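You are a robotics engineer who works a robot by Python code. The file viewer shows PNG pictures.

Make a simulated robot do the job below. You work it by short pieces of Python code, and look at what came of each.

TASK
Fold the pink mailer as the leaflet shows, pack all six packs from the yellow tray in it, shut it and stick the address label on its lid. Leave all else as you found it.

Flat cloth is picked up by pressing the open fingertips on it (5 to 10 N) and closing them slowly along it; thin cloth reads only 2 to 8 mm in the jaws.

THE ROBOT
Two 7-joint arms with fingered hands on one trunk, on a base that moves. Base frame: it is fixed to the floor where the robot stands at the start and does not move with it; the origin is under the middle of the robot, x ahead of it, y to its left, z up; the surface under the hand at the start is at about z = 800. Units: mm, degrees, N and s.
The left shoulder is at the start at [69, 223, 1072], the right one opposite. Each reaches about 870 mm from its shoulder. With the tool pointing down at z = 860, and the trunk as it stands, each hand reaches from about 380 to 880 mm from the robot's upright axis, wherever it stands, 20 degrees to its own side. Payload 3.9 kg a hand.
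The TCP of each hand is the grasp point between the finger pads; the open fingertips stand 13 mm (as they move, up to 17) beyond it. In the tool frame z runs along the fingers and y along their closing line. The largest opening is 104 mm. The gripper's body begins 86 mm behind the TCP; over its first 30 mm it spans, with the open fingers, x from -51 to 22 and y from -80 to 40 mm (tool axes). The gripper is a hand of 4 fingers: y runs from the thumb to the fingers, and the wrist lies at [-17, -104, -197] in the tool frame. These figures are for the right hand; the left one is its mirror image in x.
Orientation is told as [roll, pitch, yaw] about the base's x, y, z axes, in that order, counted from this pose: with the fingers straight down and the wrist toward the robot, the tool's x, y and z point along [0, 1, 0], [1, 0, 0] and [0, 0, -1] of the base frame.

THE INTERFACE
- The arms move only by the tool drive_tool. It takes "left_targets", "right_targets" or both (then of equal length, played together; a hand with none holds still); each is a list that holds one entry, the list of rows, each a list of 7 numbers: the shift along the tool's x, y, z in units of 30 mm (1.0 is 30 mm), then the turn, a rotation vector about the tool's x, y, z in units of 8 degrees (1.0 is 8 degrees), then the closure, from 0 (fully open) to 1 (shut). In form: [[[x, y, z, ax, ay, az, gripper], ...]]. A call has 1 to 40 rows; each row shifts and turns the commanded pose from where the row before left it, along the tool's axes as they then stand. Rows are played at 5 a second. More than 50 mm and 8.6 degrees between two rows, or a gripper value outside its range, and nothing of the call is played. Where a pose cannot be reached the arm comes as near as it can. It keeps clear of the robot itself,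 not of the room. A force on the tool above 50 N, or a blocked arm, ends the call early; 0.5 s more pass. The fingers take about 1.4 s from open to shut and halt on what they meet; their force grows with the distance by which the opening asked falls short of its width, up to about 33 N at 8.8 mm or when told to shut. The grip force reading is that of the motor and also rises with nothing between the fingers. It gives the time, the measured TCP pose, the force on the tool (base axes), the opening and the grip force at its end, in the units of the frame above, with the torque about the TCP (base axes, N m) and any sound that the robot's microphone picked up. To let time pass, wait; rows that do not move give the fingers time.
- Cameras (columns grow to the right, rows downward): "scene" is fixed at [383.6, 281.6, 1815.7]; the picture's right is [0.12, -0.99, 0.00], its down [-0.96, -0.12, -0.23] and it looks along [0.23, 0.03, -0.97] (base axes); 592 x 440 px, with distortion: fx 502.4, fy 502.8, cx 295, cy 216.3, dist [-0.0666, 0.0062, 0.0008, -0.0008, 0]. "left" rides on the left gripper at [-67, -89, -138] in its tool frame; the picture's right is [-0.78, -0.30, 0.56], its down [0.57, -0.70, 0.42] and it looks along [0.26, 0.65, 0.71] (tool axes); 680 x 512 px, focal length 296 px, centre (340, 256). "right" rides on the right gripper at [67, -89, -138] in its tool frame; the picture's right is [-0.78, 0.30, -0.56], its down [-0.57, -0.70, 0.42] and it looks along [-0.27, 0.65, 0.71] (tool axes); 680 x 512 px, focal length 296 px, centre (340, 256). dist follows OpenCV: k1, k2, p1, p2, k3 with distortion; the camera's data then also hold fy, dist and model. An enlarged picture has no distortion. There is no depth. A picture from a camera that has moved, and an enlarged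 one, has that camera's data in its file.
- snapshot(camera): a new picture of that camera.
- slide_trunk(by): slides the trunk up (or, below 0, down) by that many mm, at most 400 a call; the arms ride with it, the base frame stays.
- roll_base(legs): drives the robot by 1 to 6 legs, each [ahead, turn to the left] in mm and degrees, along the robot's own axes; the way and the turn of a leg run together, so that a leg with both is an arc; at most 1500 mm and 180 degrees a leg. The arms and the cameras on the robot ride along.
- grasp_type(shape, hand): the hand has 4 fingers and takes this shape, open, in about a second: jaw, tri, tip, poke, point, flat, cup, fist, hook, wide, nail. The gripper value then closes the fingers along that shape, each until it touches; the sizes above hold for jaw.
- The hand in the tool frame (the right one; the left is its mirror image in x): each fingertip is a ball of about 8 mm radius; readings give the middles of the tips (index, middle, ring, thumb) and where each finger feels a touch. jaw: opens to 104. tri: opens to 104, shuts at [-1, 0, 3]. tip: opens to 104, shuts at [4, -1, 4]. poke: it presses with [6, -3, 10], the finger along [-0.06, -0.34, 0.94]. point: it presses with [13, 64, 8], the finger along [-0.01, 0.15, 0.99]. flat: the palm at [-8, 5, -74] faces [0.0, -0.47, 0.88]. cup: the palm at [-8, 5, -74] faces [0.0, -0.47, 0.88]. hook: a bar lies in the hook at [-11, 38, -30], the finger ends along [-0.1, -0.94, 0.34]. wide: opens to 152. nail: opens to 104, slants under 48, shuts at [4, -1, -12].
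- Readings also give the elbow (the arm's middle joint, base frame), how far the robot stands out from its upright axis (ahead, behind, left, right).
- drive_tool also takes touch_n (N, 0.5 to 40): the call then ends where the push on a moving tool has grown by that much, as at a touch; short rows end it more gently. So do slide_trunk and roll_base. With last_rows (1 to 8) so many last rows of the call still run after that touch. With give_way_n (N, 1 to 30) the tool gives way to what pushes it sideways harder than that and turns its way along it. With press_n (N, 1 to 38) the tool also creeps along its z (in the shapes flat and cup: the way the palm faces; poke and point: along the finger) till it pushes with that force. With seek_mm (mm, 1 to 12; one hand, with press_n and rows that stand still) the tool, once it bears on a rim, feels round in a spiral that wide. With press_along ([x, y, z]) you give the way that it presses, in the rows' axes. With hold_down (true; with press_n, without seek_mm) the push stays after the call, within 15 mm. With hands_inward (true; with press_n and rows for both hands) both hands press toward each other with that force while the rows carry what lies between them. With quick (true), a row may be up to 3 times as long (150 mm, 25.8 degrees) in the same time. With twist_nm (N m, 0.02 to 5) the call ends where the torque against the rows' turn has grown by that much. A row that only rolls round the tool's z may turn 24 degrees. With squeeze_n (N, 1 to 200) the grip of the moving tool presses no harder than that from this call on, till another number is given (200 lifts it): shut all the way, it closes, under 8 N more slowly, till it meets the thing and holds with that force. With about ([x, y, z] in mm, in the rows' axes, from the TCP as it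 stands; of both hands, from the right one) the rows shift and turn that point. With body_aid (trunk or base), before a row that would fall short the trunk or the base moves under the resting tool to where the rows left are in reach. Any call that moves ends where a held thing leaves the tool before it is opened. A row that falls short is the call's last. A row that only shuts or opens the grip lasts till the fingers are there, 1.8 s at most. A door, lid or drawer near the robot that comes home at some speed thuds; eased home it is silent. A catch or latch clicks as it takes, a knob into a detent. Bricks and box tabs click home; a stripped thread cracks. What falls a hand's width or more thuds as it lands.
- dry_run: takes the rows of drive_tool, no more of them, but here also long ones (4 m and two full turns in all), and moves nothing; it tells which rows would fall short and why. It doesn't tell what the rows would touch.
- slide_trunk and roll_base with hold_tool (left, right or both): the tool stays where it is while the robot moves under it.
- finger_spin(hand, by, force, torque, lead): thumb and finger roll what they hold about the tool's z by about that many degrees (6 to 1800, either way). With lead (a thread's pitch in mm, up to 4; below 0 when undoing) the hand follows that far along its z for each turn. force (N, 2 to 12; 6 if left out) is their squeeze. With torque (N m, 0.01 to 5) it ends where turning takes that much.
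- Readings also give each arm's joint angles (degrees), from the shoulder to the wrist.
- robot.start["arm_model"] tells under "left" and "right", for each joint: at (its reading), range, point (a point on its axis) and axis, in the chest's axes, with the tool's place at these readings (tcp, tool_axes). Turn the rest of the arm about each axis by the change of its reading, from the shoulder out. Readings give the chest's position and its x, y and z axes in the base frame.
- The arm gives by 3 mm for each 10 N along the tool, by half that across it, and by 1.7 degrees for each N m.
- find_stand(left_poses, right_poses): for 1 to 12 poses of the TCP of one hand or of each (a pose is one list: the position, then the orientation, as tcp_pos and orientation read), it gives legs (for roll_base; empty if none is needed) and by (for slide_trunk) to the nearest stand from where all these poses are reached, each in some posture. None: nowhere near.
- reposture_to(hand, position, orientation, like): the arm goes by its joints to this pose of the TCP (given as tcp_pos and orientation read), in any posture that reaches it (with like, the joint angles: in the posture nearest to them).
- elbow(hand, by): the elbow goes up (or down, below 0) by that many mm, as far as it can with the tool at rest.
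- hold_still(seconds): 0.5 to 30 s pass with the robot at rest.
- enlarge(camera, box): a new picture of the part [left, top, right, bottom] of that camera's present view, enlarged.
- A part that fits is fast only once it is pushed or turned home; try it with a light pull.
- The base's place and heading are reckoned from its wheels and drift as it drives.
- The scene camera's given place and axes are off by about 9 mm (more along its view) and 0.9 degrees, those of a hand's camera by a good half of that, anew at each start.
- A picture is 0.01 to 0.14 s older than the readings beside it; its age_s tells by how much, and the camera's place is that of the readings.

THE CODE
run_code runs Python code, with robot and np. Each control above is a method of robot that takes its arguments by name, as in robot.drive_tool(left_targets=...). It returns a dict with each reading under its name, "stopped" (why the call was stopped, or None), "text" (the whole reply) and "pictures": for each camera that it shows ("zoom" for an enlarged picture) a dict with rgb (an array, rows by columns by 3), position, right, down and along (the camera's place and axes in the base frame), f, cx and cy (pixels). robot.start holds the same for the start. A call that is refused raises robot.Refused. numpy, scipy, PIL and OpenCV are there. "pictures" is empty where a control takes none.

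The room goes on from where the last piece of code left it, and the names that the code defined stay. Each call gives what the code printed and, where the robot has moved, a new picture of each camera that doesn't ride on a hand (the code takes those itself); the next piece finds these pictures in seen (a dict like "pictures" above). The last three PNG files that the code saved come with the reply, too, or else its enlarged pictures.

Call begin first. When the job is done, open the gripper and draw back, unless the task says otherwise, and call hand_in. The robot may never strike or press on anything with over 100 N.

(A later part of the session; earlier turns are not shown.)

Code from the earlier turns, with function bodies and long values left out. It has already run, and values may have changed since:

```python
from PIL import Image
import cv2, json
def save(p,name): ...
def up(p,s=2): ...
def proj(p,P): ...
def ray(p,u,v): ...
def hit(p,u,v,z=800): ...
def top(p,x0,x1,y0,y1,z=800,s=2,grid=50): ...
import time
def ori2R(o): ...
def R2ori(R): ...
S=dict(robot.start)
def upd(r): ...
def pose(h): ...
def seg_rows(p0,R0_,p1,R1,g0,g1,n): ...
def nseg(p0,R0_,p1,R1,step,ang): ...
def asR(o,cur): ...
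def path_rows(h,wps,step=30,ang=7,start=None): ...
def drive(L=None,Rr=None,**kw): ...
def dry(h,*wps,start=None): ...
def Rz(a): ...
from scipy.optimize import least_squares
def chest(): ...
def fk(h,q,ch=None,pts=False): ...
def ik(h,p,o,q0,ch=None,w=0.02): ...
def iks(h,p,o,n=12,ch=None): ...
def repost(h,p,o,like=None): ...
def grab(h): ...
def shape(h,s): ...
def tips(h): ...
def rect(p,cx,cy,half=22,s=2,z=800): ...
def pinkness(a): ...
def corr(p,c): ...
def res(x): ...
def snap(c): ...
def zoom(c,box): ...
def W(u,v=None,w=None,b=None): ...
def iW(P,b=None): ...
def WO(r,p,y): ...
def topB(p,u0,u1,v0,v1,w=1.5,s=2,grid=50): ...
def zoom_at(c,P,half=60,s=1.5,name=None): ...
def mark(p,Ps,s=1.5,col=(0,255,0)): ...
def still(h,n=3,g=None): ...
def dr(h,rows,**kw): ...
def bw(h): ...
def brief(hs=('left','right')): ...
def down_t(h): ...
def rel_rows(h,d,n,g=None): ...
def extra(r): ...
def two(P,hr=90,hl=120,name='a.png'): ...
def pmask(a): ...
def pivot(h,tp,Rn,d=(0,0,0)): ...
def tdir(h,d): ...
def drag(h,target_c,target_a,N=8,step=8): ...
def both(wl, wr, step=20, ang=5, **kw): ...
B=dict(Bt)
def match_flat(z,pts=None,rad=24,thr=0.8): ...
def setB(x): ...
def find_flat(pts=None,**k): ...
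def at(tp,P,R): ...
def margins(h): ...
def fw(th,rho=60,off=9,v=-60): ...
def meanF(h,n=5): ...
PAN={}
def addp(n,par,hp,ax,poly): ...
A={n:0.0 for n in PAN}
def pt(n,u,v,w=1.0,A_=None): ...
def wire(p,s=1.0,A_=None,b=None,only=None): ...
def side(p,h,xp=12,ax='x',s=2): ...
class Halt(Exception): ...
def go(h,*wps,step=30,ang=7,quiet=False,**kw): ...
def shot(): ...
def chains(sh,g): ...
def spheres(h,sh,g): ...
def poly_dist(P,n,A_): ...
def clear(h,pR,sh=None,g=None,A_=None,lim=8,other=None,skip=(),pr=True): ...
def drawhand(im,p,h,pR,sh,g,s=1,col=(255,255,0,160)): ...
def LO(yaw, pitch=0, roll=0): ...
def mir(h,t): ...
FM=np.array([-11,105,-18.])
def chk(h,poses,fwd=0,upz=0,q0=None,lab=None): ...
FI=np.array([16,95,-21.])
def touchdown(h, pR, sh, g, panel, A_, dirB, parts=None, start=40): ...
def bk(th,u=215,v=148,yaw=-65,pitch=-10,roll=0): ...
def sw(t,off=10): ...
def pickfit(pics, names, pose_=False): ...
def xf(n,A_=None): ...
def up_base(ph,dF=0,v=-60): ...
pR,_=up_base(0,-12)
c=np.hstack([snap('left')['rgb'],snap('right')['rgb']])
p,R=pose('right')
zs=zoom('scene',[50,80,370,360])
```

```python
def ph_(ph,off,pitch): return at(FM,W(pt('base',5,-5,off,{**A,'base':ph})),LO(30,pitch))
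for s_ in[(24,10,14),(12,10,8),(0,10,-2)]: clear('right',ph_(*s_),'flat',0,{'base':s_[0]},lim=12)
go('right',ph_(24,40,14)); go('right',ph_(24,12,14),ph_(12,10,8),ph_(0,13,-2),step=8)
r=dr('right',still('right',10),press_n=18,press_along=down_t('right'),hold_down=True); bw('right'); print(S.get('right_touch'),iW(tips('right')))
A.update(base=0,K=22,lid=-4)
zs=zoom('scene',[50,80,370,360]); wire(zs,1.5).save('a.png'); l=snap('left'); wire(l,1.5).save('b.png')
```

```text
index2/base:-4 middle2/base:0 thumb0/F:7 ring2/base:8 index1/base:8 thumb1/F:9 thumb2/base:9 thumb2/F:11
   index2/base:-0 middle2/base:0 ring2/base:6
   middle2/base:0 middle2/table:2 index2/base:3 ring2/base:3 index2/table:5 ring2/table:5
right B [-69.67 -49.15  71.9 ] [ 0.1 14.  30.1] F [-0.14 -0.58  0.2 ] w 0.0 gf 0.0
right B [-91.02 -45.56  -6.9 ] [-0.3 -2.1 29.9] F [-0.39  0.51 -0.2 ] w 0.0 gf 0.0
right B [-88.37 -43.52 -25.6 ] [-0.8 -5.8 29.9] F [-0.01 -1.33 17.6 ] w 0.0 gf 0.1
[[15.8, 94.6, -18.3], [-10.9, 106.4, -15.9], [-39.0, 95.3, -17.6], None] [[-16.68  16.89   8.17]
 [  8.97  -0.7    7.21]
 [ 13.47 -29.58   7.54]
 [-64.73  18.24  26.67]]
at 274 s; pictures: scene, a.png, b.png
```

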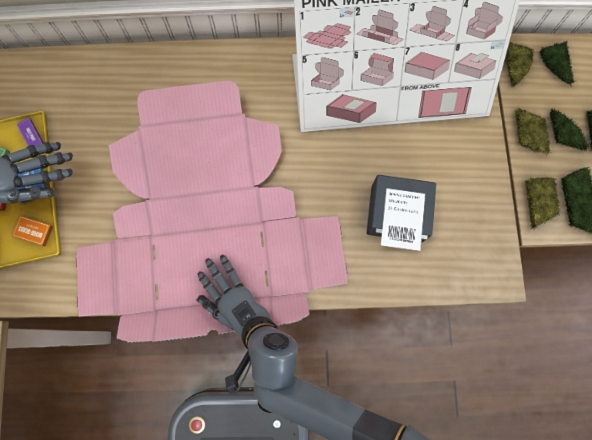

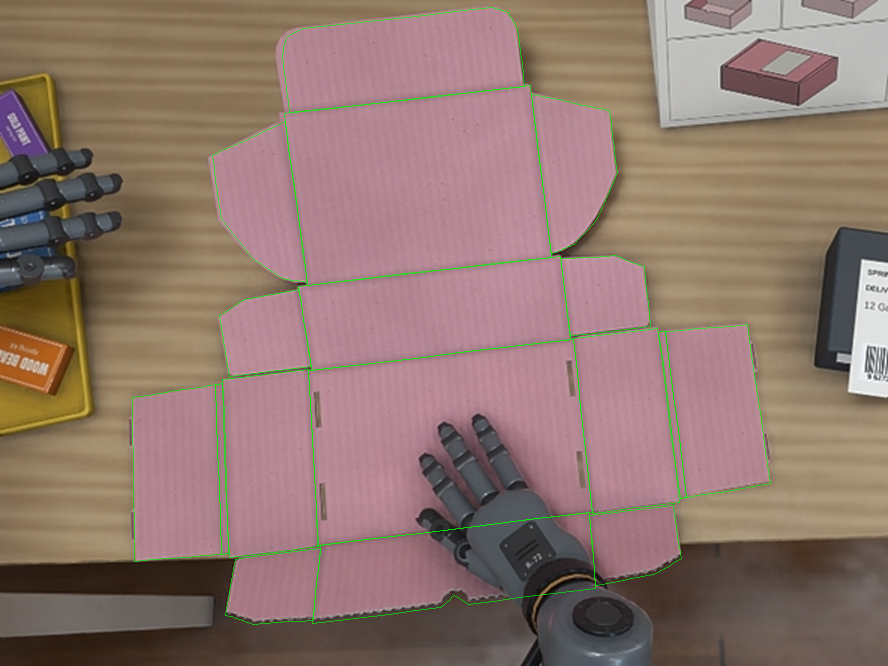

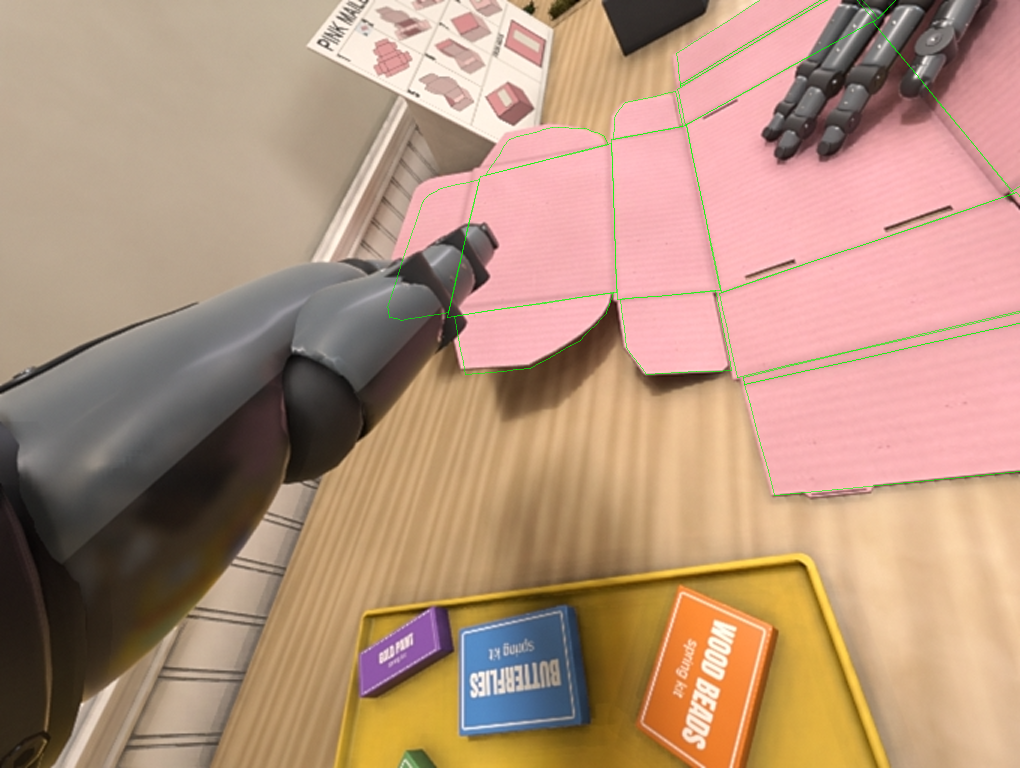

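```python
A['lid']=-2
def bk(th,u=215,v=146,yaw=-65,pitch=-12,roll=0,dl=None,dw=0):
    A_={**A,'K':th,'wL':dw}
    if dl is not None: A_['lid']=dl
    pR=at(mir('left',FI),W(pt('lid',u,v,-9,A_)),LO(yaw,pitch,roll))
    n=xf('lid',A_)[0][:,2]
    return touchdown('left',pR,'flat',0,'wL',A_,n,['index2','index1','middle2','middle1'],25)
p,R=bk(22); p=p-[0,0,8]; back=Rz(B['a']-65)@[-1,0,0]
for d in(60,40,20,0): clear('left',(p+back*d,R),'flat',0,lim=14)
dry('left',(p+back*60+[0,0,40],R),(p+back*60,R),(p,R),*[bk(t) for t in(40,60,80,100,120)])
```

```text
middle2/table:7 index2/table:8 ring2/table:8
   middle2/table:7 index2/table:8 ring2/table:8
   middle2/table:7 index2/table:8 ring2/table:8
   index1/wL:6 middle2/table:7 index2/table:8 ring2/table:8 index0/wL:9 thumb2/wL:12 middle1/wL:13 middle0/wL:14
left 17 rows: left hand would fall short: row 5, 6, 7 (row 5: the arm is stretched; short by 42.0 mm and 0.0 degrees; another posture of the arm reaches the last pose; with body_aid the robot looks for a place from which the rows are in reach)
left fingertips at the last pose, as now bent (base frame): [[468.0, 604.0, 925.0], [496.0, 612.0, 926.0], [512.0, 636.0, 929.0], [422.0, 622.0, 943.0]]
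at 274 s; pictures: scene
```

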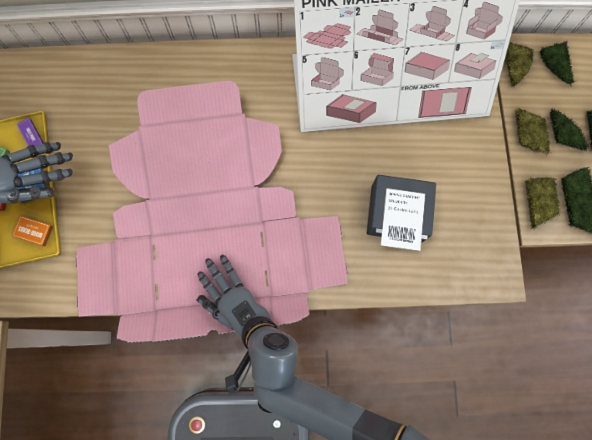

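```python
r=upd(robot.slide_trunk(by=-90,hold_tool='both')); extra(r); print(r['stopped']); brief()
r=dr('right',still('right',6),press_n=20,press_along=down_t('right'),hold_down=True); bw('right')
p,R=bk(22,yaw=-57); p=p-[0,0,6]; back=Rz(B['a']-65)@[-1,0,0]
for d in(60,20,0): clear('left',(p+back*d,R),'flat',0,lim=10)
for t in (40,60,80): clear('left',bk(t,yaw=-60),'flat',0,{'K':t},lim=10)
dry('left',(p+back*60+[0,0,40],R),(p+back*60,R),(p,R),*[bk(t,yaw=-60) for t in(40,60,80,100,120)])
```

```text
None
left B [147.69 299.23 152.8 ] [  0.2  -5.2 -65.2] F [-0.69  0.99  0.6 ] w 0.0 gf 0.1
right B [-88.93 -43.29 -24.1 ] [-0.6 -6.  29.9] F [-0.72 -0.86 17.4 ] w 0.0 gf 0.0
right B [-87.22 -42.15 -24.8 ] [-0.7 -6.7 30. ] F [ 1.43  0.38 19.9 ] w 96.0 gf 0.1
   middle2/table:8 index2/table:9 ring2/table:9
   middle2/table:8 index2/table:9 ring2/table:9
   index1/wL:4 thumb2/wL:7 index0/wL:8 middle2/table:8 index2/table:9 ring2/table:9
   index1/wL:-0 index0/wL:2 thumb2/wL:3
   index1/wL:-0 index0/wL:2 thumb2/wL:4
   index1/wL:-0 index0/wL:2 thumb2/wL:9
left 16 rows: every row is in reach
left fingertips at the last pose, as now bent (base frame): [[469.0, 605.0, 926.0], [496.0, 615.0, 928.0], [511.0, 640.0, 931.0], [422.0, 618.0, 945.0]]
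at 277 s; pictures: scene
```

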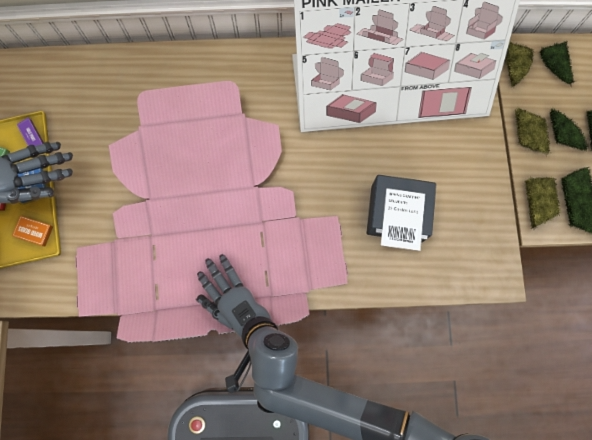

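```python
go('left',(p+back*50+[0,0,50],R),(p+back*45+[0,0,6],R)); go('left',(p,R),step=12)
Image.fromarray(snap('left')['rgb']).save('a.png')
go('left',*[bk(t,yaw=-60-(t-20)*0.15,dl=0,dw=(0 if t<30 else 8)) for t in(26,35,45,55,65,75,85)],step=12); print(meanF('left'))
A.update(K=80,lid=4)
zs=zoom('scene',[50,80,370,360]); Image.fromarray(np.hstack([snap('left')['rgb'],np.array(wire(snap('right')))])).save('b.png'); wire(zs,1.5).save('c.png')
```

```text
left B [163.81 266.57 -16.9 ] [ -0.1 -12.1 -56.7] F [ 0.25 -0.26  0.  ] w 0.0 gf 0.0
left B [182.79 230.85 -25.2 ] [ -0.1 -12.  -56.7] F [-0.04 -0.61 -0.8 ] w 0.0 gf 0.1
left B [ 82.08 236.31  99.9 ] [  0.3 -11.7 -69.6] F [ 1.47  0.57 -1.1 ] w 95.9 gf 0.0
[ 1.67  1.38 -0.53]
at 287 s; pictures: scene, a.png, b.png, c.png
```

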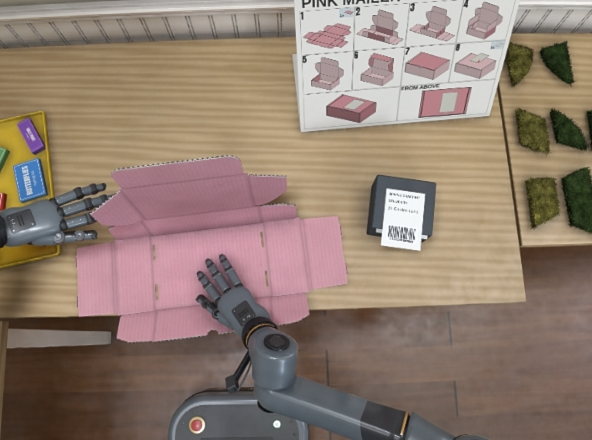

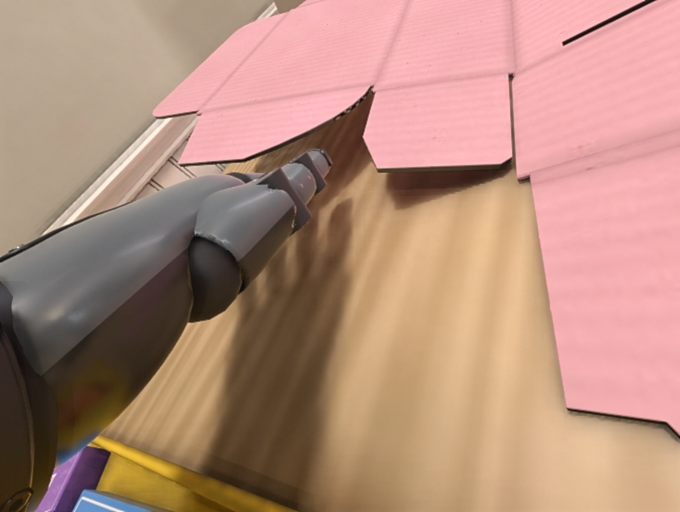

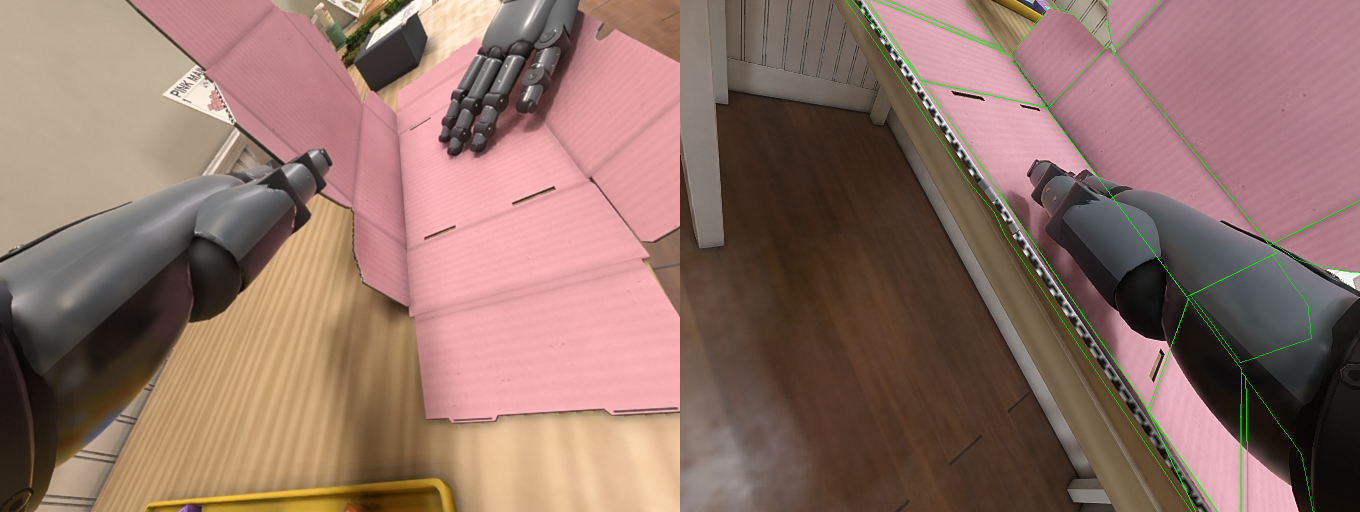

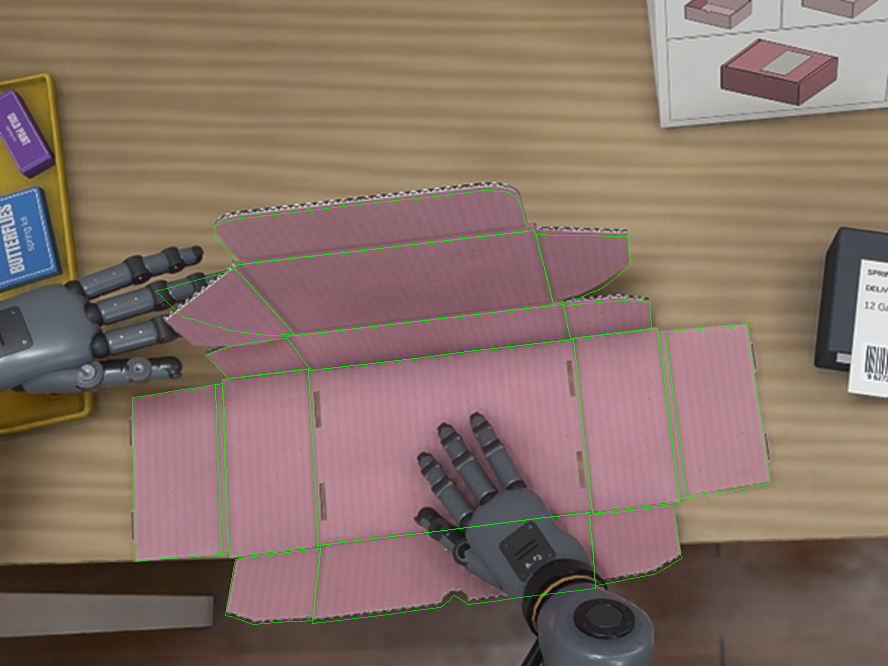

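```python
def bk2(th,dw=25,dl=4): return bk(th,u=212,v=140,yaw=-75,dl=dl,dw=dw)
for t in (82,100,118): clear('left',bk2(t),'flat',0,{'K':t,'lid':4,'wL':25},other=True,lim=6)
clear('right',pose('right'),'flat',0,{'K':122,'lid':6,'wL':25},skip=('base',),lim=30)
go('left',*[bk2(t) for t in(84,95,105,118)],step=12); print(meanF('left'))
A.update(K=118,lid=4,wL=25)
zs=zoom('scene',[50,80,370,360]); a=np.array(wire(zs)); l1=np.array(wire(snap('left')))
go('left',*[bk2(t,dw=10,dl=0) for t in(105,90,80,72)],step=12); print(meanF('left'))
A.update(K=90,lid=0,wL=3)
zs=zoom('scene',[50,80,370,360]); Image.fromarray(np.hstack([a,np.array(wire(zs))])).save('a.png'); Image.fromarray(np.hstack([l1,np.array(wire(snap('left')))])).save('b.png')
```

```text
index2/wL:-0 index1/wL:3
   index2/wL:-0 thumb2/wL:2
   thumb2/wL:-3 index2/wL:-0
   middle2/table:-1 index2/table:0 ring2/table:1 middle1/table:11 index1/table:12 ring1/table:13 thumb0/F:14 thumb1/F:17 thumb2/table:19 thumb2/F:20 palm/F:25 middle0/table:27 index0/table:27 thumb1/table:27 ring0/table:28
left B [ -2.4  228.42  76.8 ] [  0.2 -12.3 -74.7] F [2.33 2.01 0.2 ] w 0.0 gf 0.0
[ 2.08  1.66 -0.08]
left B [120.14 228.2   83.8 ] [ -0.1 -11.5 -75.1] F [ 0.51 -0.02  0.7 ] w 95.8 gf 0.0
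[-0.2  -0.    0.09]
at 295 s; pictures: scene, a.png, b.png
```

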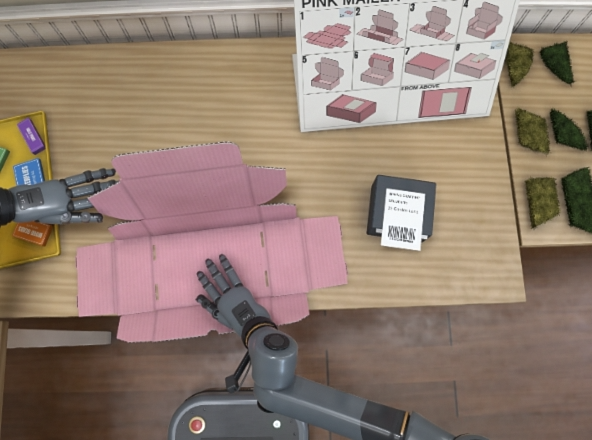

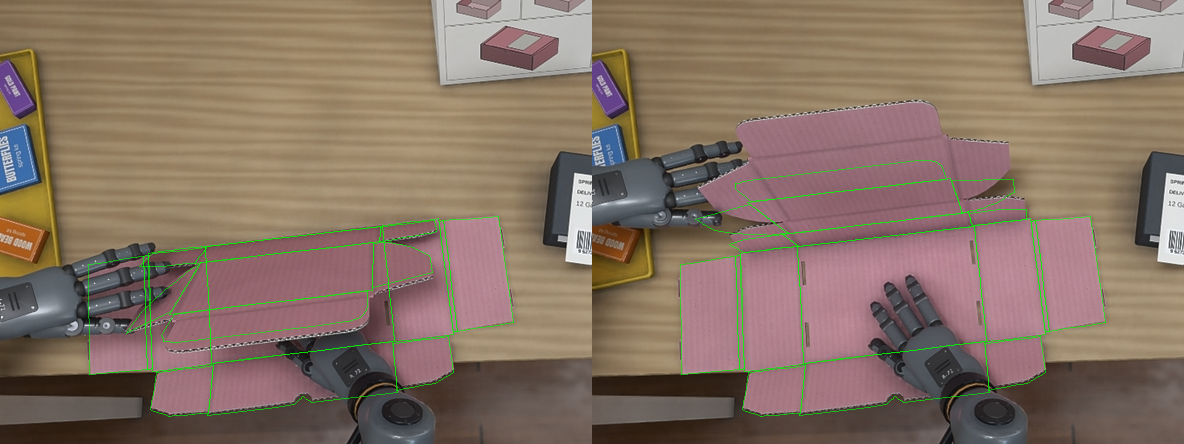

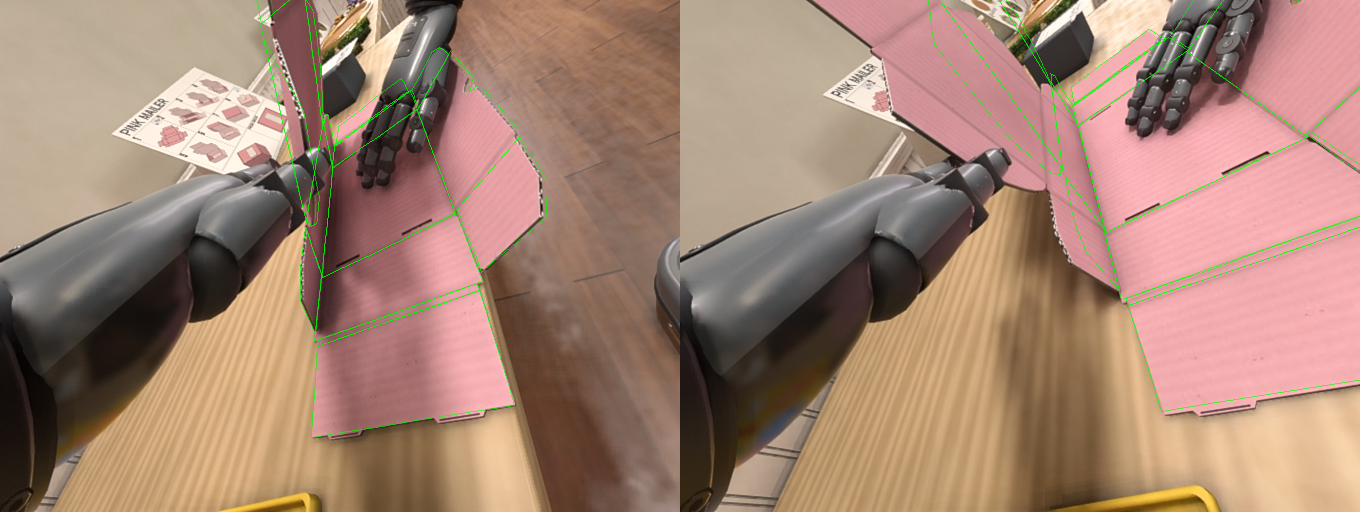

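```python
from scipy.ndimage import map_coordinates
def edge_dt(p,lo=30,hi=70):
    lab=cv2.cvtColor(cv2.GaussianBlur(p['rgb'],(0,0),1.0),cv2.COLOR_RGB2LAB)
    lab=np.dstack([lab[...,0],np.clip((lab[...,1].astype(int)-128)*3+128,0,255),np.clip((lab[...,2].astype(int)-128)*3+128,0,255)]).astype(np.uint8)
    e=cv2.Canny(lab,lo,hi,L2gradient=True)
    return cv2.distanceTransform((e==0).astype(np.uint8),cv2.DIST_L2,5)
SAMP={}
for n,q in PAN.items():
    P=q['poly']; out=[]
    for a,b in zip(P,np.roll(P,-1,0)):
        k=max(1,int(np.linalg.norm(b-a)/9))
        for t in (np.arange(k)+.5)/k:
            x_=a+(b-a)*t; hinge=False
            for m,qq in PAN.items():
                if m!='base' and (m==n or qq['par']==n) and np.linalg.norm(np.cross(x_-qq['hp'],qq['ax']))<1.2: hinge=True
            if not hinge: out.append(x_)
    if n=='base':
        for s_ in(1,-1):
            for u_ in(-52,-44,-36,-28,28,36,44,52): out+= [np.array([u_,s_*109.7,1.]),np.array([u_,s_*114.3,1.])]
    SAMP[n]=np.array(out).reshape(-1,3)
def inpoly(q,poly):
    a=poly; b=np.roll(poly,-1,0); e=b-a
    return (((a[:,1]>q[:,None,1])!=(b[:,1]>q[:,None,1]))&(q[:,None,0]<e[:,0]*(q[:,None,1]-a[:,1])/(e[:,1]+1e-12)+a[:,0])).sum(1)%2==1
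def allxf(A_):
    X={}
    for n,p in PAN.items():
        R,t=(np.eye(3),np.zeros(3)) if p['par'] is None else X[p['par']]
        Ri=cv2.Rodrigues(p['ax']*np.radians(A_[n]))[0]; X[n]=(R@Ri,R@(p['hp']-Ri@p['hp'])+t)
    return X
def samples(A_):
    X=allxf(A_); return np.vstack([SAMP[n]@X[n][0].T+X[n][1] for n in PAN]),X
SN=np.concatenate([[n]*len(SAMP[n]) for n in PAN])
def visible(p,A_):
    P,X=samples(A_); c=iW(p['position']); vis=np.ones(len(P),bool)
    for n in PAN:
        R,t=X[n]; a=(P-t)@R; o=(c-t)@R; s=(1-a[:,2])/(o[2]-a[:,2]+1e-9); q=a+(o-a)*s[:,None]
        vis&=~((s*np.linalg.norm(o-a,axis=1)>4)&(s<1)&inpoly(q[:,:2],PAN[n]['poly'][:,:2])&(SN!=n))
    uv=proj(p,W(P)); H,Wd=p['rgb'].shape[:2]
    vis&=np.isfinite(uv).all(1)&(uv[:,0]>3)&(uv[:,1]>3)&(uv[:,0]<Wd-4)&(uv[:,1]<H-4)
    rgb=p['rgb'].astype(int); pk=((rgb[...,0]-rgb[...,1])>22)&((rgb[...,2]-rgb[...,1])>-8); pk=cv2.dilate(pk.astype(np.uint8),np.ones((21,21),np.uint8))
    dark=cv2.dilate(cv2.erode(((rgb[...,0]-rgb[...,1])<8).astype(np.uint8),np.ones((9,9),np.uint8)),np.ones((15,15),np.uint8))
    ij=np.nan_to_num(uv).round().astype(int).clip([0,0],[Wd-1,H-1]); vis&=dark[ij[:,1],ij[:,0]]==0
    return vis
def fit(pics,names,pose_=True,rng=12,it=3):
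    DT=[edge_dt(p) for p in pics]
    for k in range(it):
        V=[visible(p,A) for p in pics]
        def f(x):
            A_={**A,**dict(zip(names,x))}; b={'c':W(x[-3],x[-2],0)[:2],'a':B['a']+x[-1]}
            P=W(samples(A_)[0],b=b)
            return np.concatenate([map_coordinates(d,np.nan_to_num(proj(p,P[v]))[:,::-1].T,order=1,mode='nearest') for p,d,v in zip(pics,DT,V)])
        x=np.array([A[n] for n in names]+[0,0,0.]); cost=lambda x:np.minimum(f(x),5).sum()
        nn=len(x) if pose_ else len(names)
        for i in list(range(len(names),nn))+list(range(len(names))):
            g=np.linspace(-1,1,13)*(rng if i<len(names) else (5 if i<len(x)-1 else 1.5))/(k+1)**1.3
            cs=[cost(x+np.eye(len(x))[i]*d)+0.01*abs(d) for d in g]; x[i]+=g[int(np.argmin(cs))]
        x0=x.copy(); s=least_squares(lambda y:np.r_[f(np.r_[y,x0[nn:]]),(y-x0[:nn])*0.1],x0[:nn],loss='cauchy',f_scale=1.5,max_nfev=8,diff_step=None,x_scale=1.0); x[:nn]=s.x
        A.update({n:float(v) for n,v in zip(names,x)}); B['c']=W(x[-3],x[-2],0)[:2]; B['a']=float(B['a']+x[-1])
    print({n:round(A[n],1) for n in names},B['c'].round(1),round(B['a'],2),'med px %.2f'%np.median(s.fun))
def views(): return [zoom('scene',SBOX),snap('left'),snap('right')]
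SBOX=[50,100,370,360]
def show(v,name='a.png'):
    ims=[np.array(wire(p)) for p in v]; H=max(i.shape[0] for i in ims)
    Image.fromarray(np.hstack([np.pad(i,((0,H-i.shape[0]),(0,0),(0,0))) for i in ims])).save(name)
A.update(K=77,lid=0,wL=12)
t=time.time(); v=views(); fit(v,['K','lid','tuck','wL','wR','F']); show(v); print(time.time()-t)
```

```text
{'K': 76.7, 'lid': 0.2, 'tuck': 0.7, 'wL': 8.5, 'wR': 0.7, 'F': 34.2} [481.6 457.6] 13.73 med px 0.58
5.531196355819702
at 295 s; pictures: a.png
```

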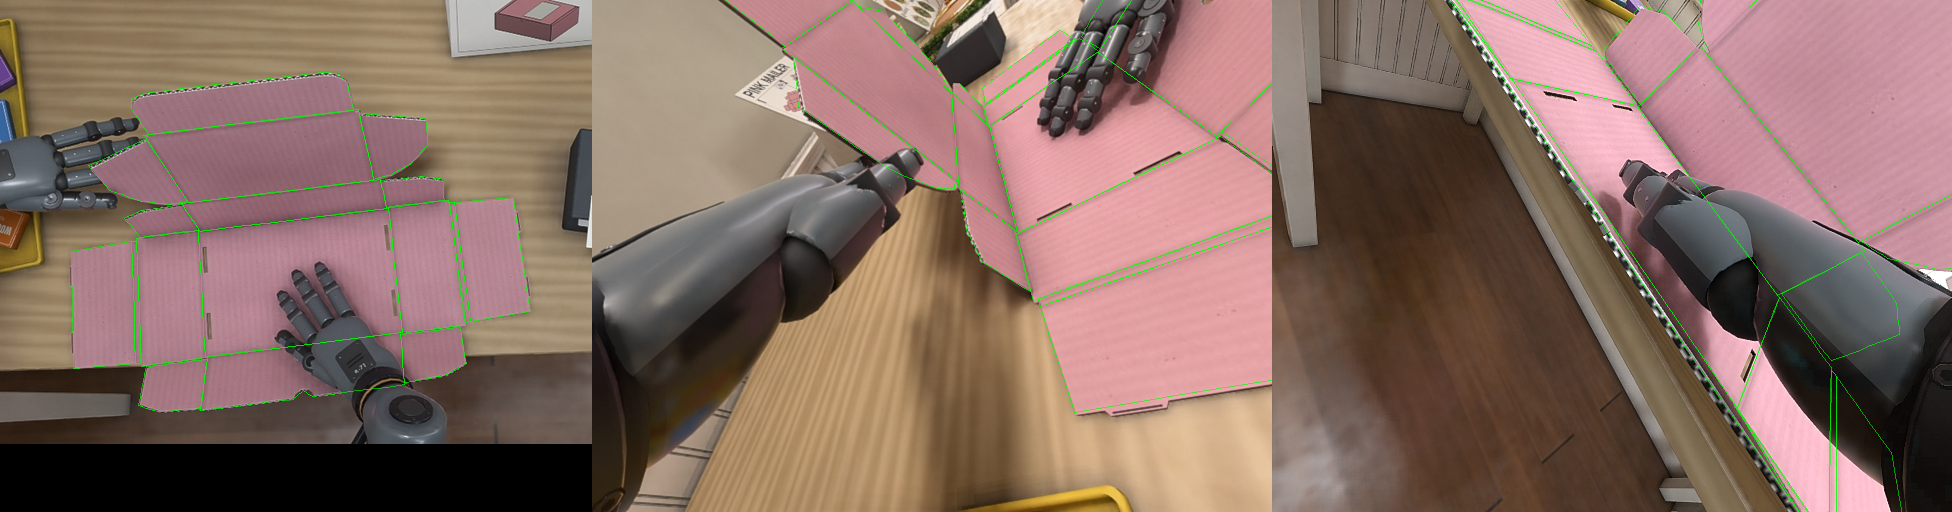

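```python
def bk3(th,dw=22,dl=4,sg=1): return bk(th,u=186,v=124,yaw=-78,pitch=-16,roll=sg*max(th-85,0)*0.8,dl=dl,dw=dw)
for sg in(1,-1):
  for t in (77,100,118,133): print(sg,t,end=''); clear('left',bk3(t,sg=sg),'flat',0,{'K':t,'lid':4,'wL':22},other=True,lim=8)
clear('right',pose('right'),'flat',0,{'K':134,'lid':8,'wL':25},skip=('base','F'),lim=30)
```

```text
1 77   index2/wL:-0 index1/wL:2 index0/wL:6 thumb2/wL:6
1 100   index2/wL:-0 thumb2/wL:2 index1/wL:3 index0/wL:7 thumb1/wL:8
1 118   thumb2/wL:-1 index2/wL:-0 index1/wL:3 thumb1/wL:3 index0/wL:6
1 133   thumb2/wL:-4 index2/wL:-0 thumb1/wL:-0 index1/wL:3 index0/wL:6
-1 77   index2/wL:-0 index1/wL:2 index0/wL:6 thumb2/wL:6
-1 100   thumb2/wL:-9 index2/wL:-0
-1 118   index2/wL:-0 thumb2/wL:8
-1 133   middle2/wL:-0 middle2/lid:1 index2/wL:1 middle2/K:2 ring2/eKL:2 middle2/eKL:4 ring2/K:5
   middle2/table:-0 index2/table:1 ring2/table:2 wrist/tuck:7 middle1/table:12 index1/table:13 ring1/table:14 thumb2/table:20 middle0/table:28 index0/table:28 thumb1/table:29 ring0/table:29
at 295 s; pictures: none, as the robot has not moved
```

```python
def bk3(th,dw=22,dl=5): return bk(th,u=205,v=138,yaw=-78,pitch=-12,roll=max(th-85,0)*0.8,dl=dl,dw=dw)
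for t in (77,100,118,133): print(t,end=''); clear('left',bk3(t),'flat',0,{'K':t,'lid':5,'wL':22},other=True,lim=8)
go('left',bk3(72,8,0),*[bk3(t) for t in(85,100,112,124,133)],step=12); print(meanF('left'),meanF('right'))
A.update(K=130,lid=10,wL=28); v=views(); fit(v,['K','lid','tuck','wL'],rng=8); show(v)
go('left',*[bk3(t,dw=10,dl=0) for t in(120,105,90,78)],step=12); print(meanF('left'))
A.update(K=88,lid=0,wL=10,tuck=0); v=views(); fit(v,['K','lid','tuck','wL']); show(v,'b.png')
```

```text
77   index2/wL:-0 index1/wL:2 index0/wL:7 thumb2/wL:7
100   index2/wL:-0 index1/wL:3 thumb2/wL:5
118   index2/wL:-0 thumb2/wL:3 index1/wL:3
133   index2/wL:-0 thumb2/wL:1 index1/wL:4
left B [ -8.14 234.31  65.  ] [ 38.   -12.6  -77.83] F [1.31 0.71 1.2 ] w 0.0 gf 0.0
[1.37 0.11 0.91] [ 1.94 -0.06 19.87]
{'K': 133.8, 'lid': 5.3, 'tuck': -2.2, 'wL': 17.5} [481.6 458.1] 13.81 med px 0.84
left B [107.91 229.57  84.7 ] [  0.1  -12.   -78.11] F [-1.36  0.33  0.8 ] w 96.1 gf 0.1
[-0.05  0.29 -0.13]
{'K': 85.4, 'lid': 0.5, 'tuck': 0.3, 'wL': 4.0} [482.1 457.4] 13.74 med px 0.69
at 305 s; pictures: scene, a.png, b.png
```

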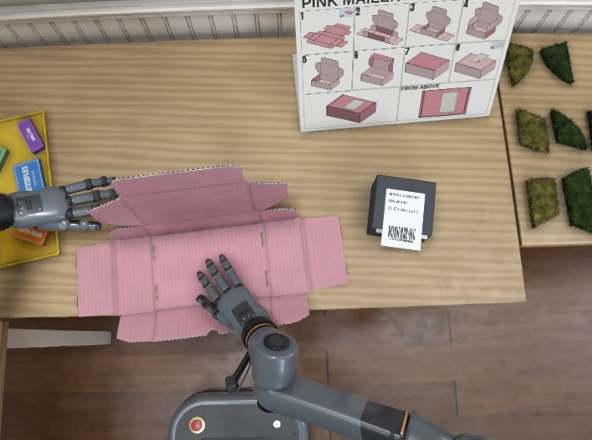

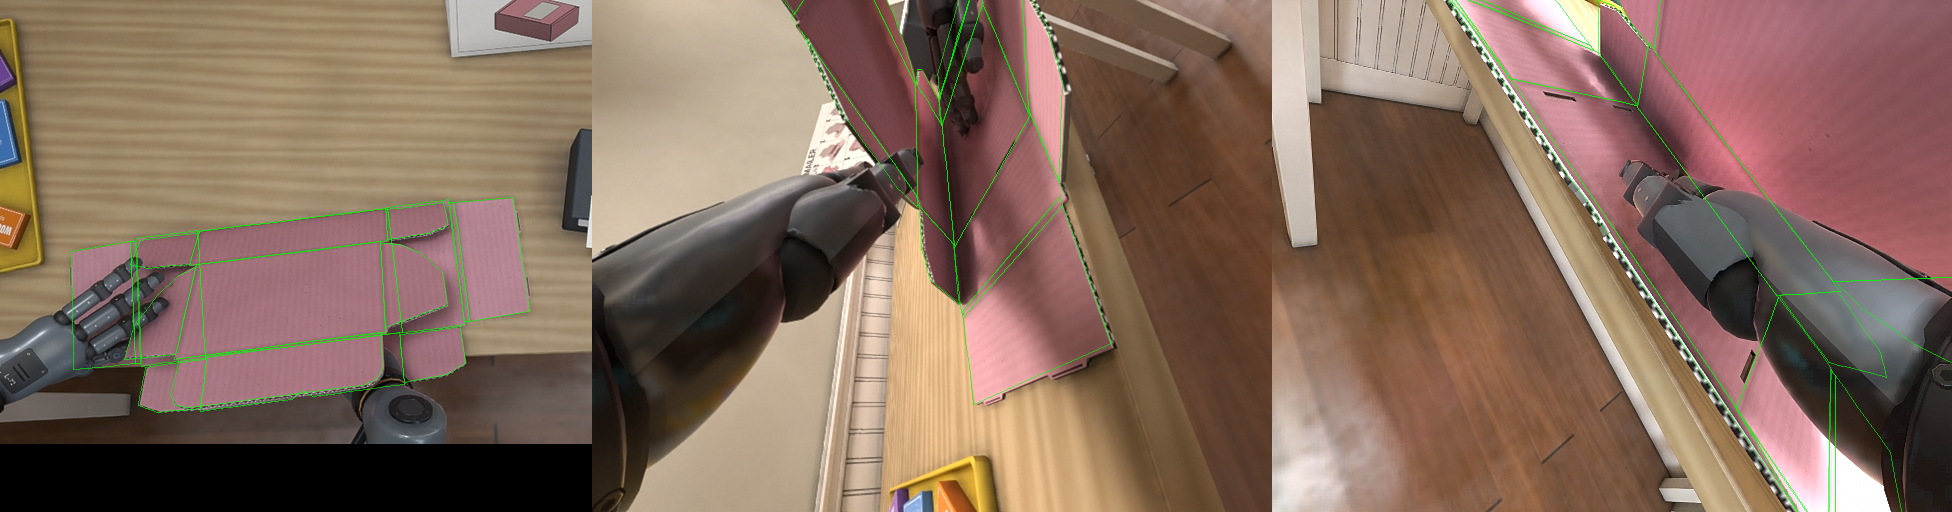

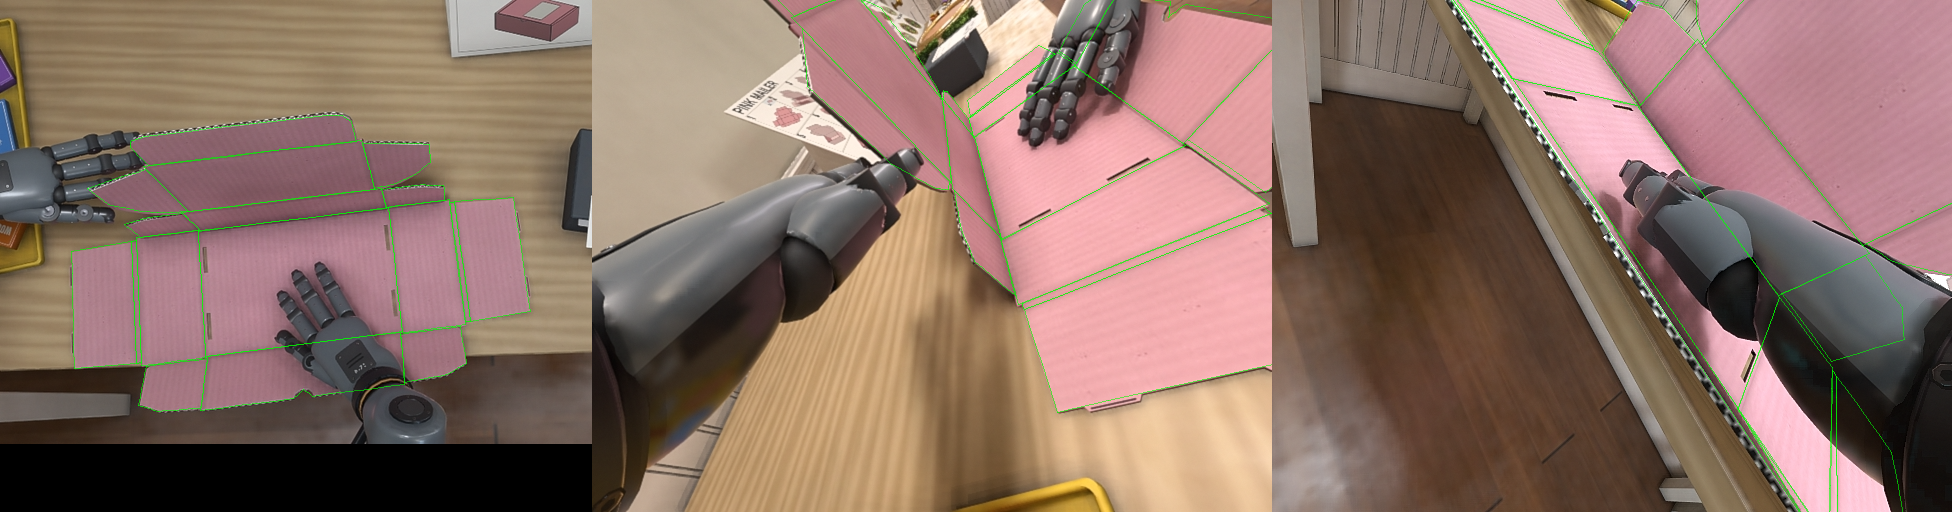

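```python
go('left',*[bk3(t) for t in(85,100,112,124,133,140)],step=14); print(meanF('left',8),meanF('right'))
go('left',*[bk3(t,dw=12,dl=0) for t in(128,115,100,90,83)],step=12)
p,R=pose('left'); go('left',(p+Rz(B['a'])@[6,50,5],None),(W(20,300,160),LO(-60,-5)))
A.update(K=88,lid=0,wL=6,tuck=0); v=views(); fit(v,['K','lid','tuck','wL','F']); show(v,'b.png')
```

```text
left B [-18.49 233.05  54.5 ] [ 44.4  -12.4  -77.34] F [3.73 0.12 3.7 ] w 0.1 gf 0.0
[2.45 1.1  2.66] [ 1.53 -0.33 19.95]
left B [ 90.76 226.83  86.6 ] [  0.   -11.4  -78.74] F [ 0.8  -0.51 -0.3 ] w 0.0 gf 0.0
left B [ 21.83 297.32 160.3 ] [ -0.    -4.7  -59.64] F [-0.49  0.12  0.4 ] w 0.0 gf 0.0
{'K': 100.3, 'lid': -0.5, 'tuck': -3.3, 'wL': 7.4, 'F': 34.3} [482.4 457.7] 13.75 med px 0.71
at 316 s; pictures: scene, b.png
```

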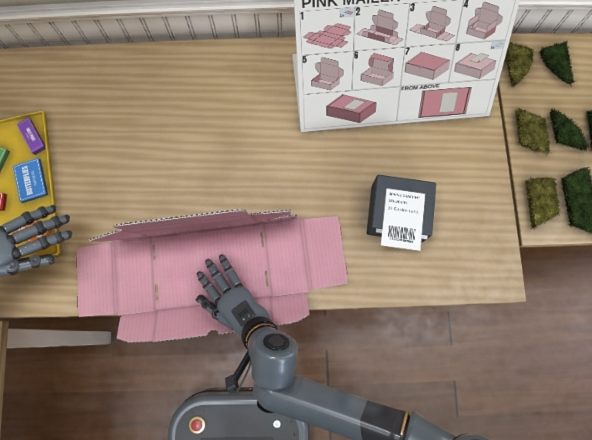

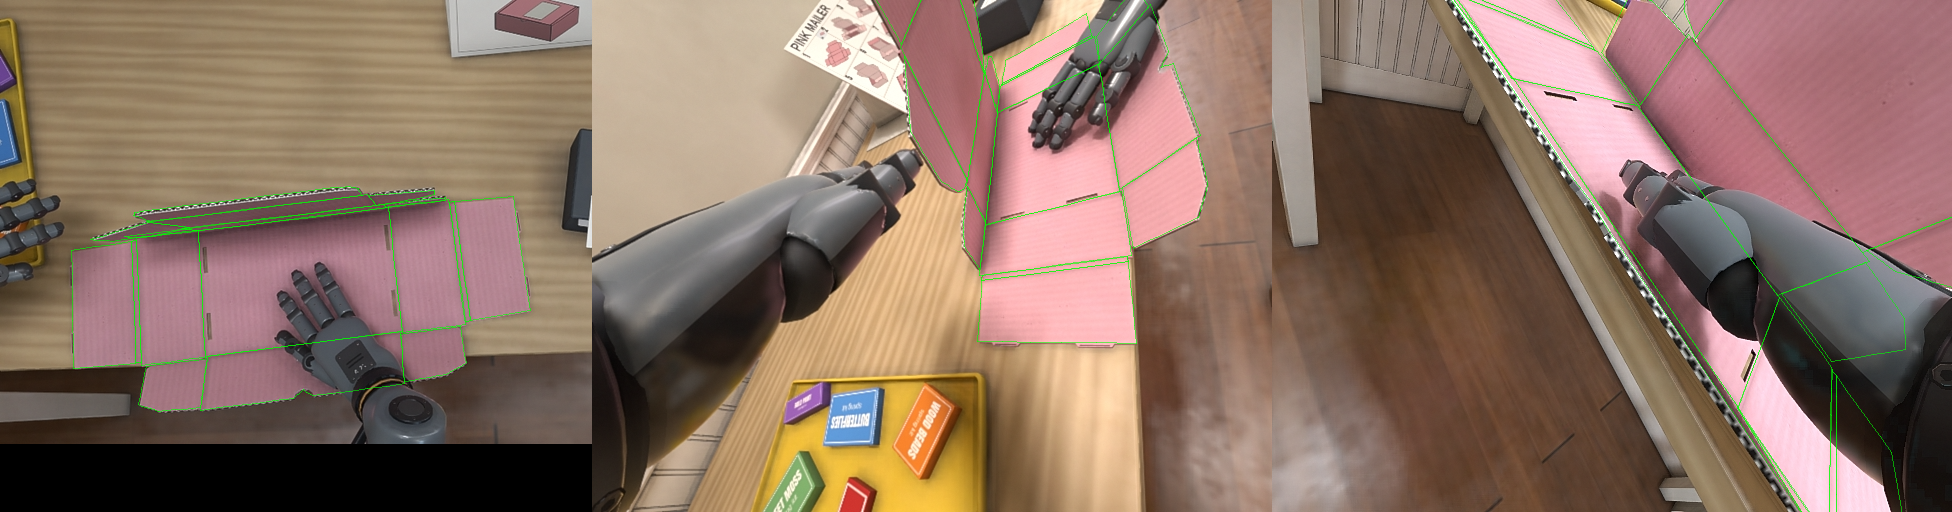

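```python
def pb(th,gap=0):
    A_={**A,'K':th}; pR=at(mir('left',FM),W(pt('lid',172,65,10,A_)),LO(-25,-8)); n=-xf('lid',A_)[0][:,2]
    p,R=touchdown('left',pR,'flat',0,'lid',A_,n,['2'],25); return p-Rz(B['a'])@n*gap,R
for t in(100,75): clear('left',pb(t),'flat',0,{'K':t},other=True,lim=15)
go('left',(pb(100,30)[0]+Rz(B['a'])@[-10,60,30],pb(100)[1]),pb(100,20))
def pushback(t):
    k0=A['K']; go('left',pb(k0,2),pb((k0+t)/2),pb(t),step=6); print(meanF('left')); go('left',pb(k0,15),step=10)
    A['K']=k0-5; v=views(); fit(v,['K','lid','tuck'],pose_=False); return v
v=pushback(82)
```

```text
ring2/lid:-0 middle2/lid:4 ring2/wL:6 ring1/lid:13 ring1/wL:14 ring2/K:14
   ring2/lid:-0 middle2/lid:3 ring2/wL:6 middle2/K:15
left B [-68.32 106.05  65.8 ] [ -2.   -10.9  -22.15] F [-6.11 23.42  9.5 ] w 95.8 gf 0.0
left B [-13.59  97.08  65.7 ] [  0.6   -9.9  -24.95] F [-1.17 24.27 15.2 ] w 0.0 gf 0.1
[ 0.12 23.94 15.25]
left B [-67.15  98.66  61.2 ] [  0.1   -8.   -25.05] F [-3.49 23.19 14.1 ] w 95.9 gf 0.1
{'K': 98.3, 'lid': 5.8, 'tuck': -4.4} [482.4 457.7] 13.75 med px 5.93
at 325 s; pictures: scene, 382_zoom.png
```

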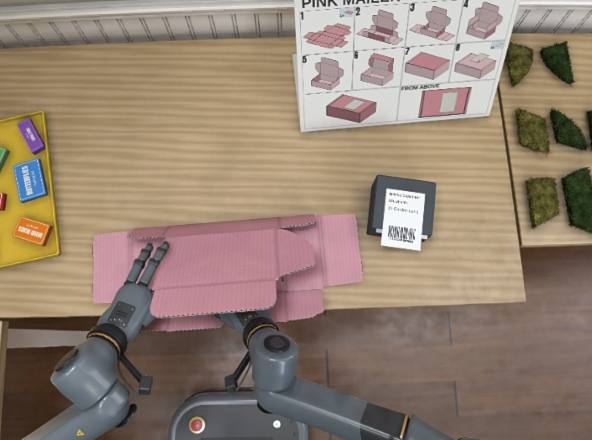

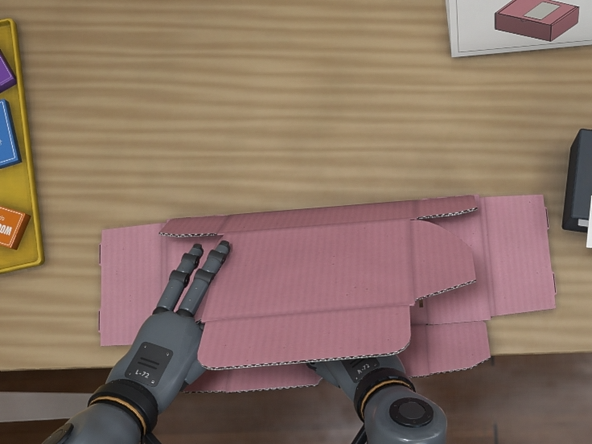

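```python
print(S['left_fingertips'],S.get('left_touch')); print(iW(tips('left'))); brief()
Image.fromarray(np.hstack([snap('left')['rgb'],snap('right')['rgb']])).save('a.png')
Image.fromarray(up(zoom('scene',[80,190,250,340]),1.5)).save('b.png')
```

```text
[[-16.0, 94.1, -24.3], [11.3, 108.7, -23.9], [39.4, 96.0, -24.3], [-41.2, 55.8, -46.9]] [[-13.9, 89.5, -40.1], [7.8, 83.2, -42.0], None, None]
[[  7.42  46.1   98.33]
 [ 32.12  64.7  100.02]
 [ 32.57  95.5   98.69]
 [-40.47  40.62 115.34]]
left B [-67.15  98.66  61.2 ] [  0.1   -8.   -25.05] F [-3.49 23.19 14.1 ] w 95.9 gf 0.1
right B [-87.95 -46.15 -23.7 ] [-1.   -6.5  27.45] F [  2.58 -12.16  19.9 ] w 96.0 gf 0.0
at 325 s; pictures: a.png, b.png
```

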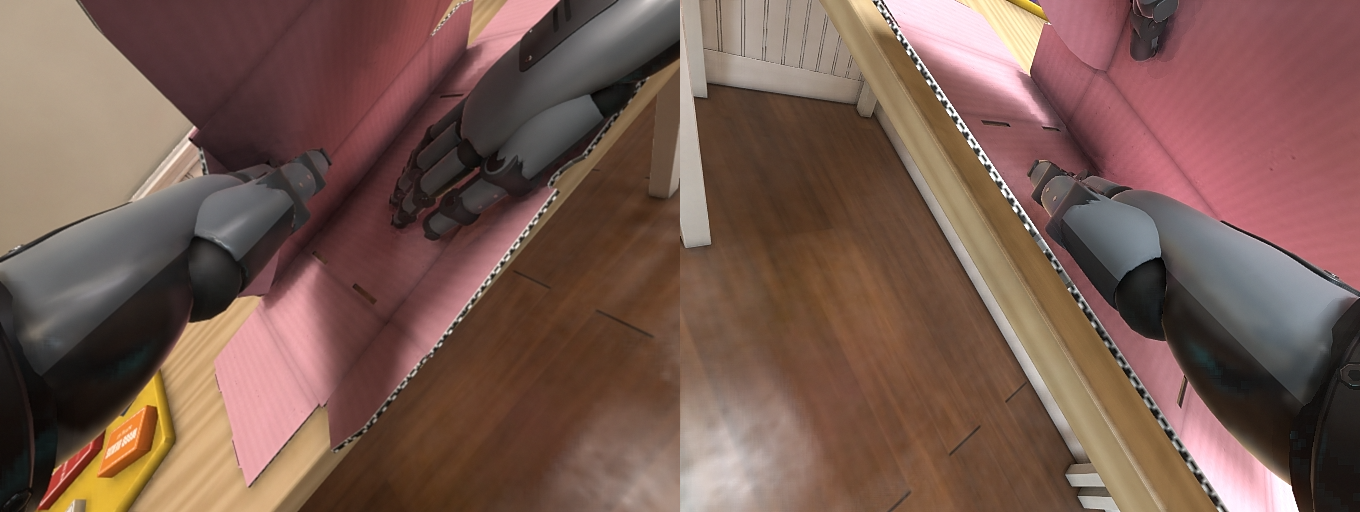

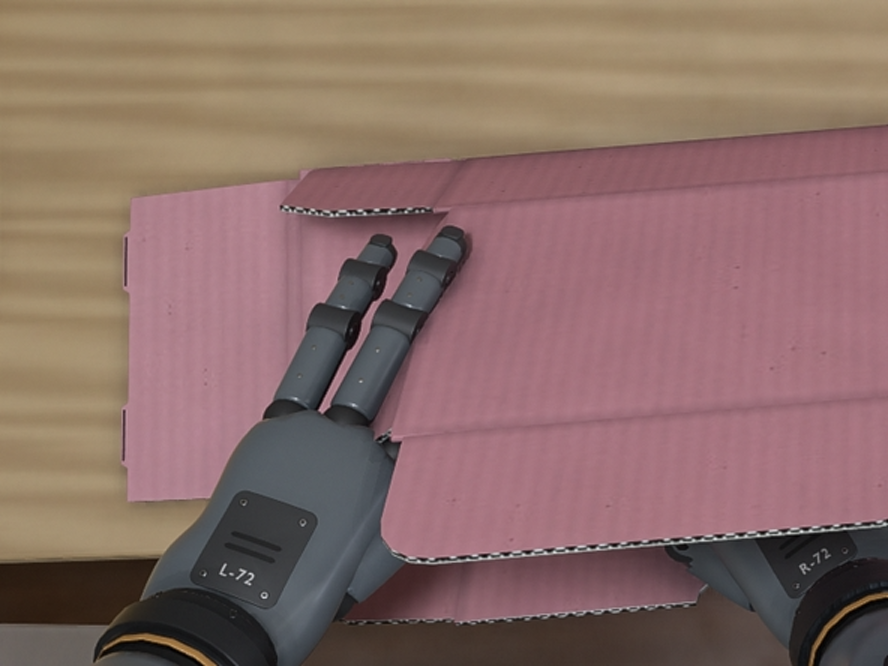

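```python
def FB(h): return np.array(S[h+'_ft_force'])@Rz(B['a'])
for i in range(6):
    F=FB('left')
    if np.linalg.norm(F)<3: break
    dr('left',rel_rows('left',F/np.linalg.norm(F)*4,2)+still('left',1)); bw('left')
print(S['left_torque']); bw('right')
Image.fromarray(np.hstack([snap('left')['rgb'],cv2.resize(zoom('scene',[80,190,250,340])['rgb'],(680,512))])).save('a.png')
```

```text
left B [-68.32 101.    61.4 ] [  0.5   -7.2  -25.55] F [-1.6  18.72 11.2 ] w 95.9 gf 0.0
left B [-69.08 102.11  62.9 ] [  0.8   -6.5  -26.35] F [-2.01 14.49 10.2 ] w 95.9 gf 0.1
left B [-69.75 105.26  62.8 ] [  1.2   -5.8  -27.15] F [-0.82  8.85  7.6 ] w 0.0 gf 0.2
left B [-69.14 104.39  64.4 ] [  1.4   -5.   -27.45] F [0.44 3.49 5.2 ] w 96.2 gf 0.0
left B [-70.36 106.55  65.6 ] [  1.7   -4.2  -27.75] F [1.21 1.15 3.3 ] w 96.2 gf 0.2
left B [-67.68 107.43  68.2 ] [  1.7   -3.9  -28.25] F [ 0.47 -1.04  2.8 ] w 0.2 gf 0.0
[0.47, -0.39, -0.31]
right B [-87.7  -47.24 -25.  ] [-0.7  -6.9  28.15] F [ 1.88 -7.46 20.4 ] w 96.0 gf 0.0
at 331 s; pictures: scene, a.png
```

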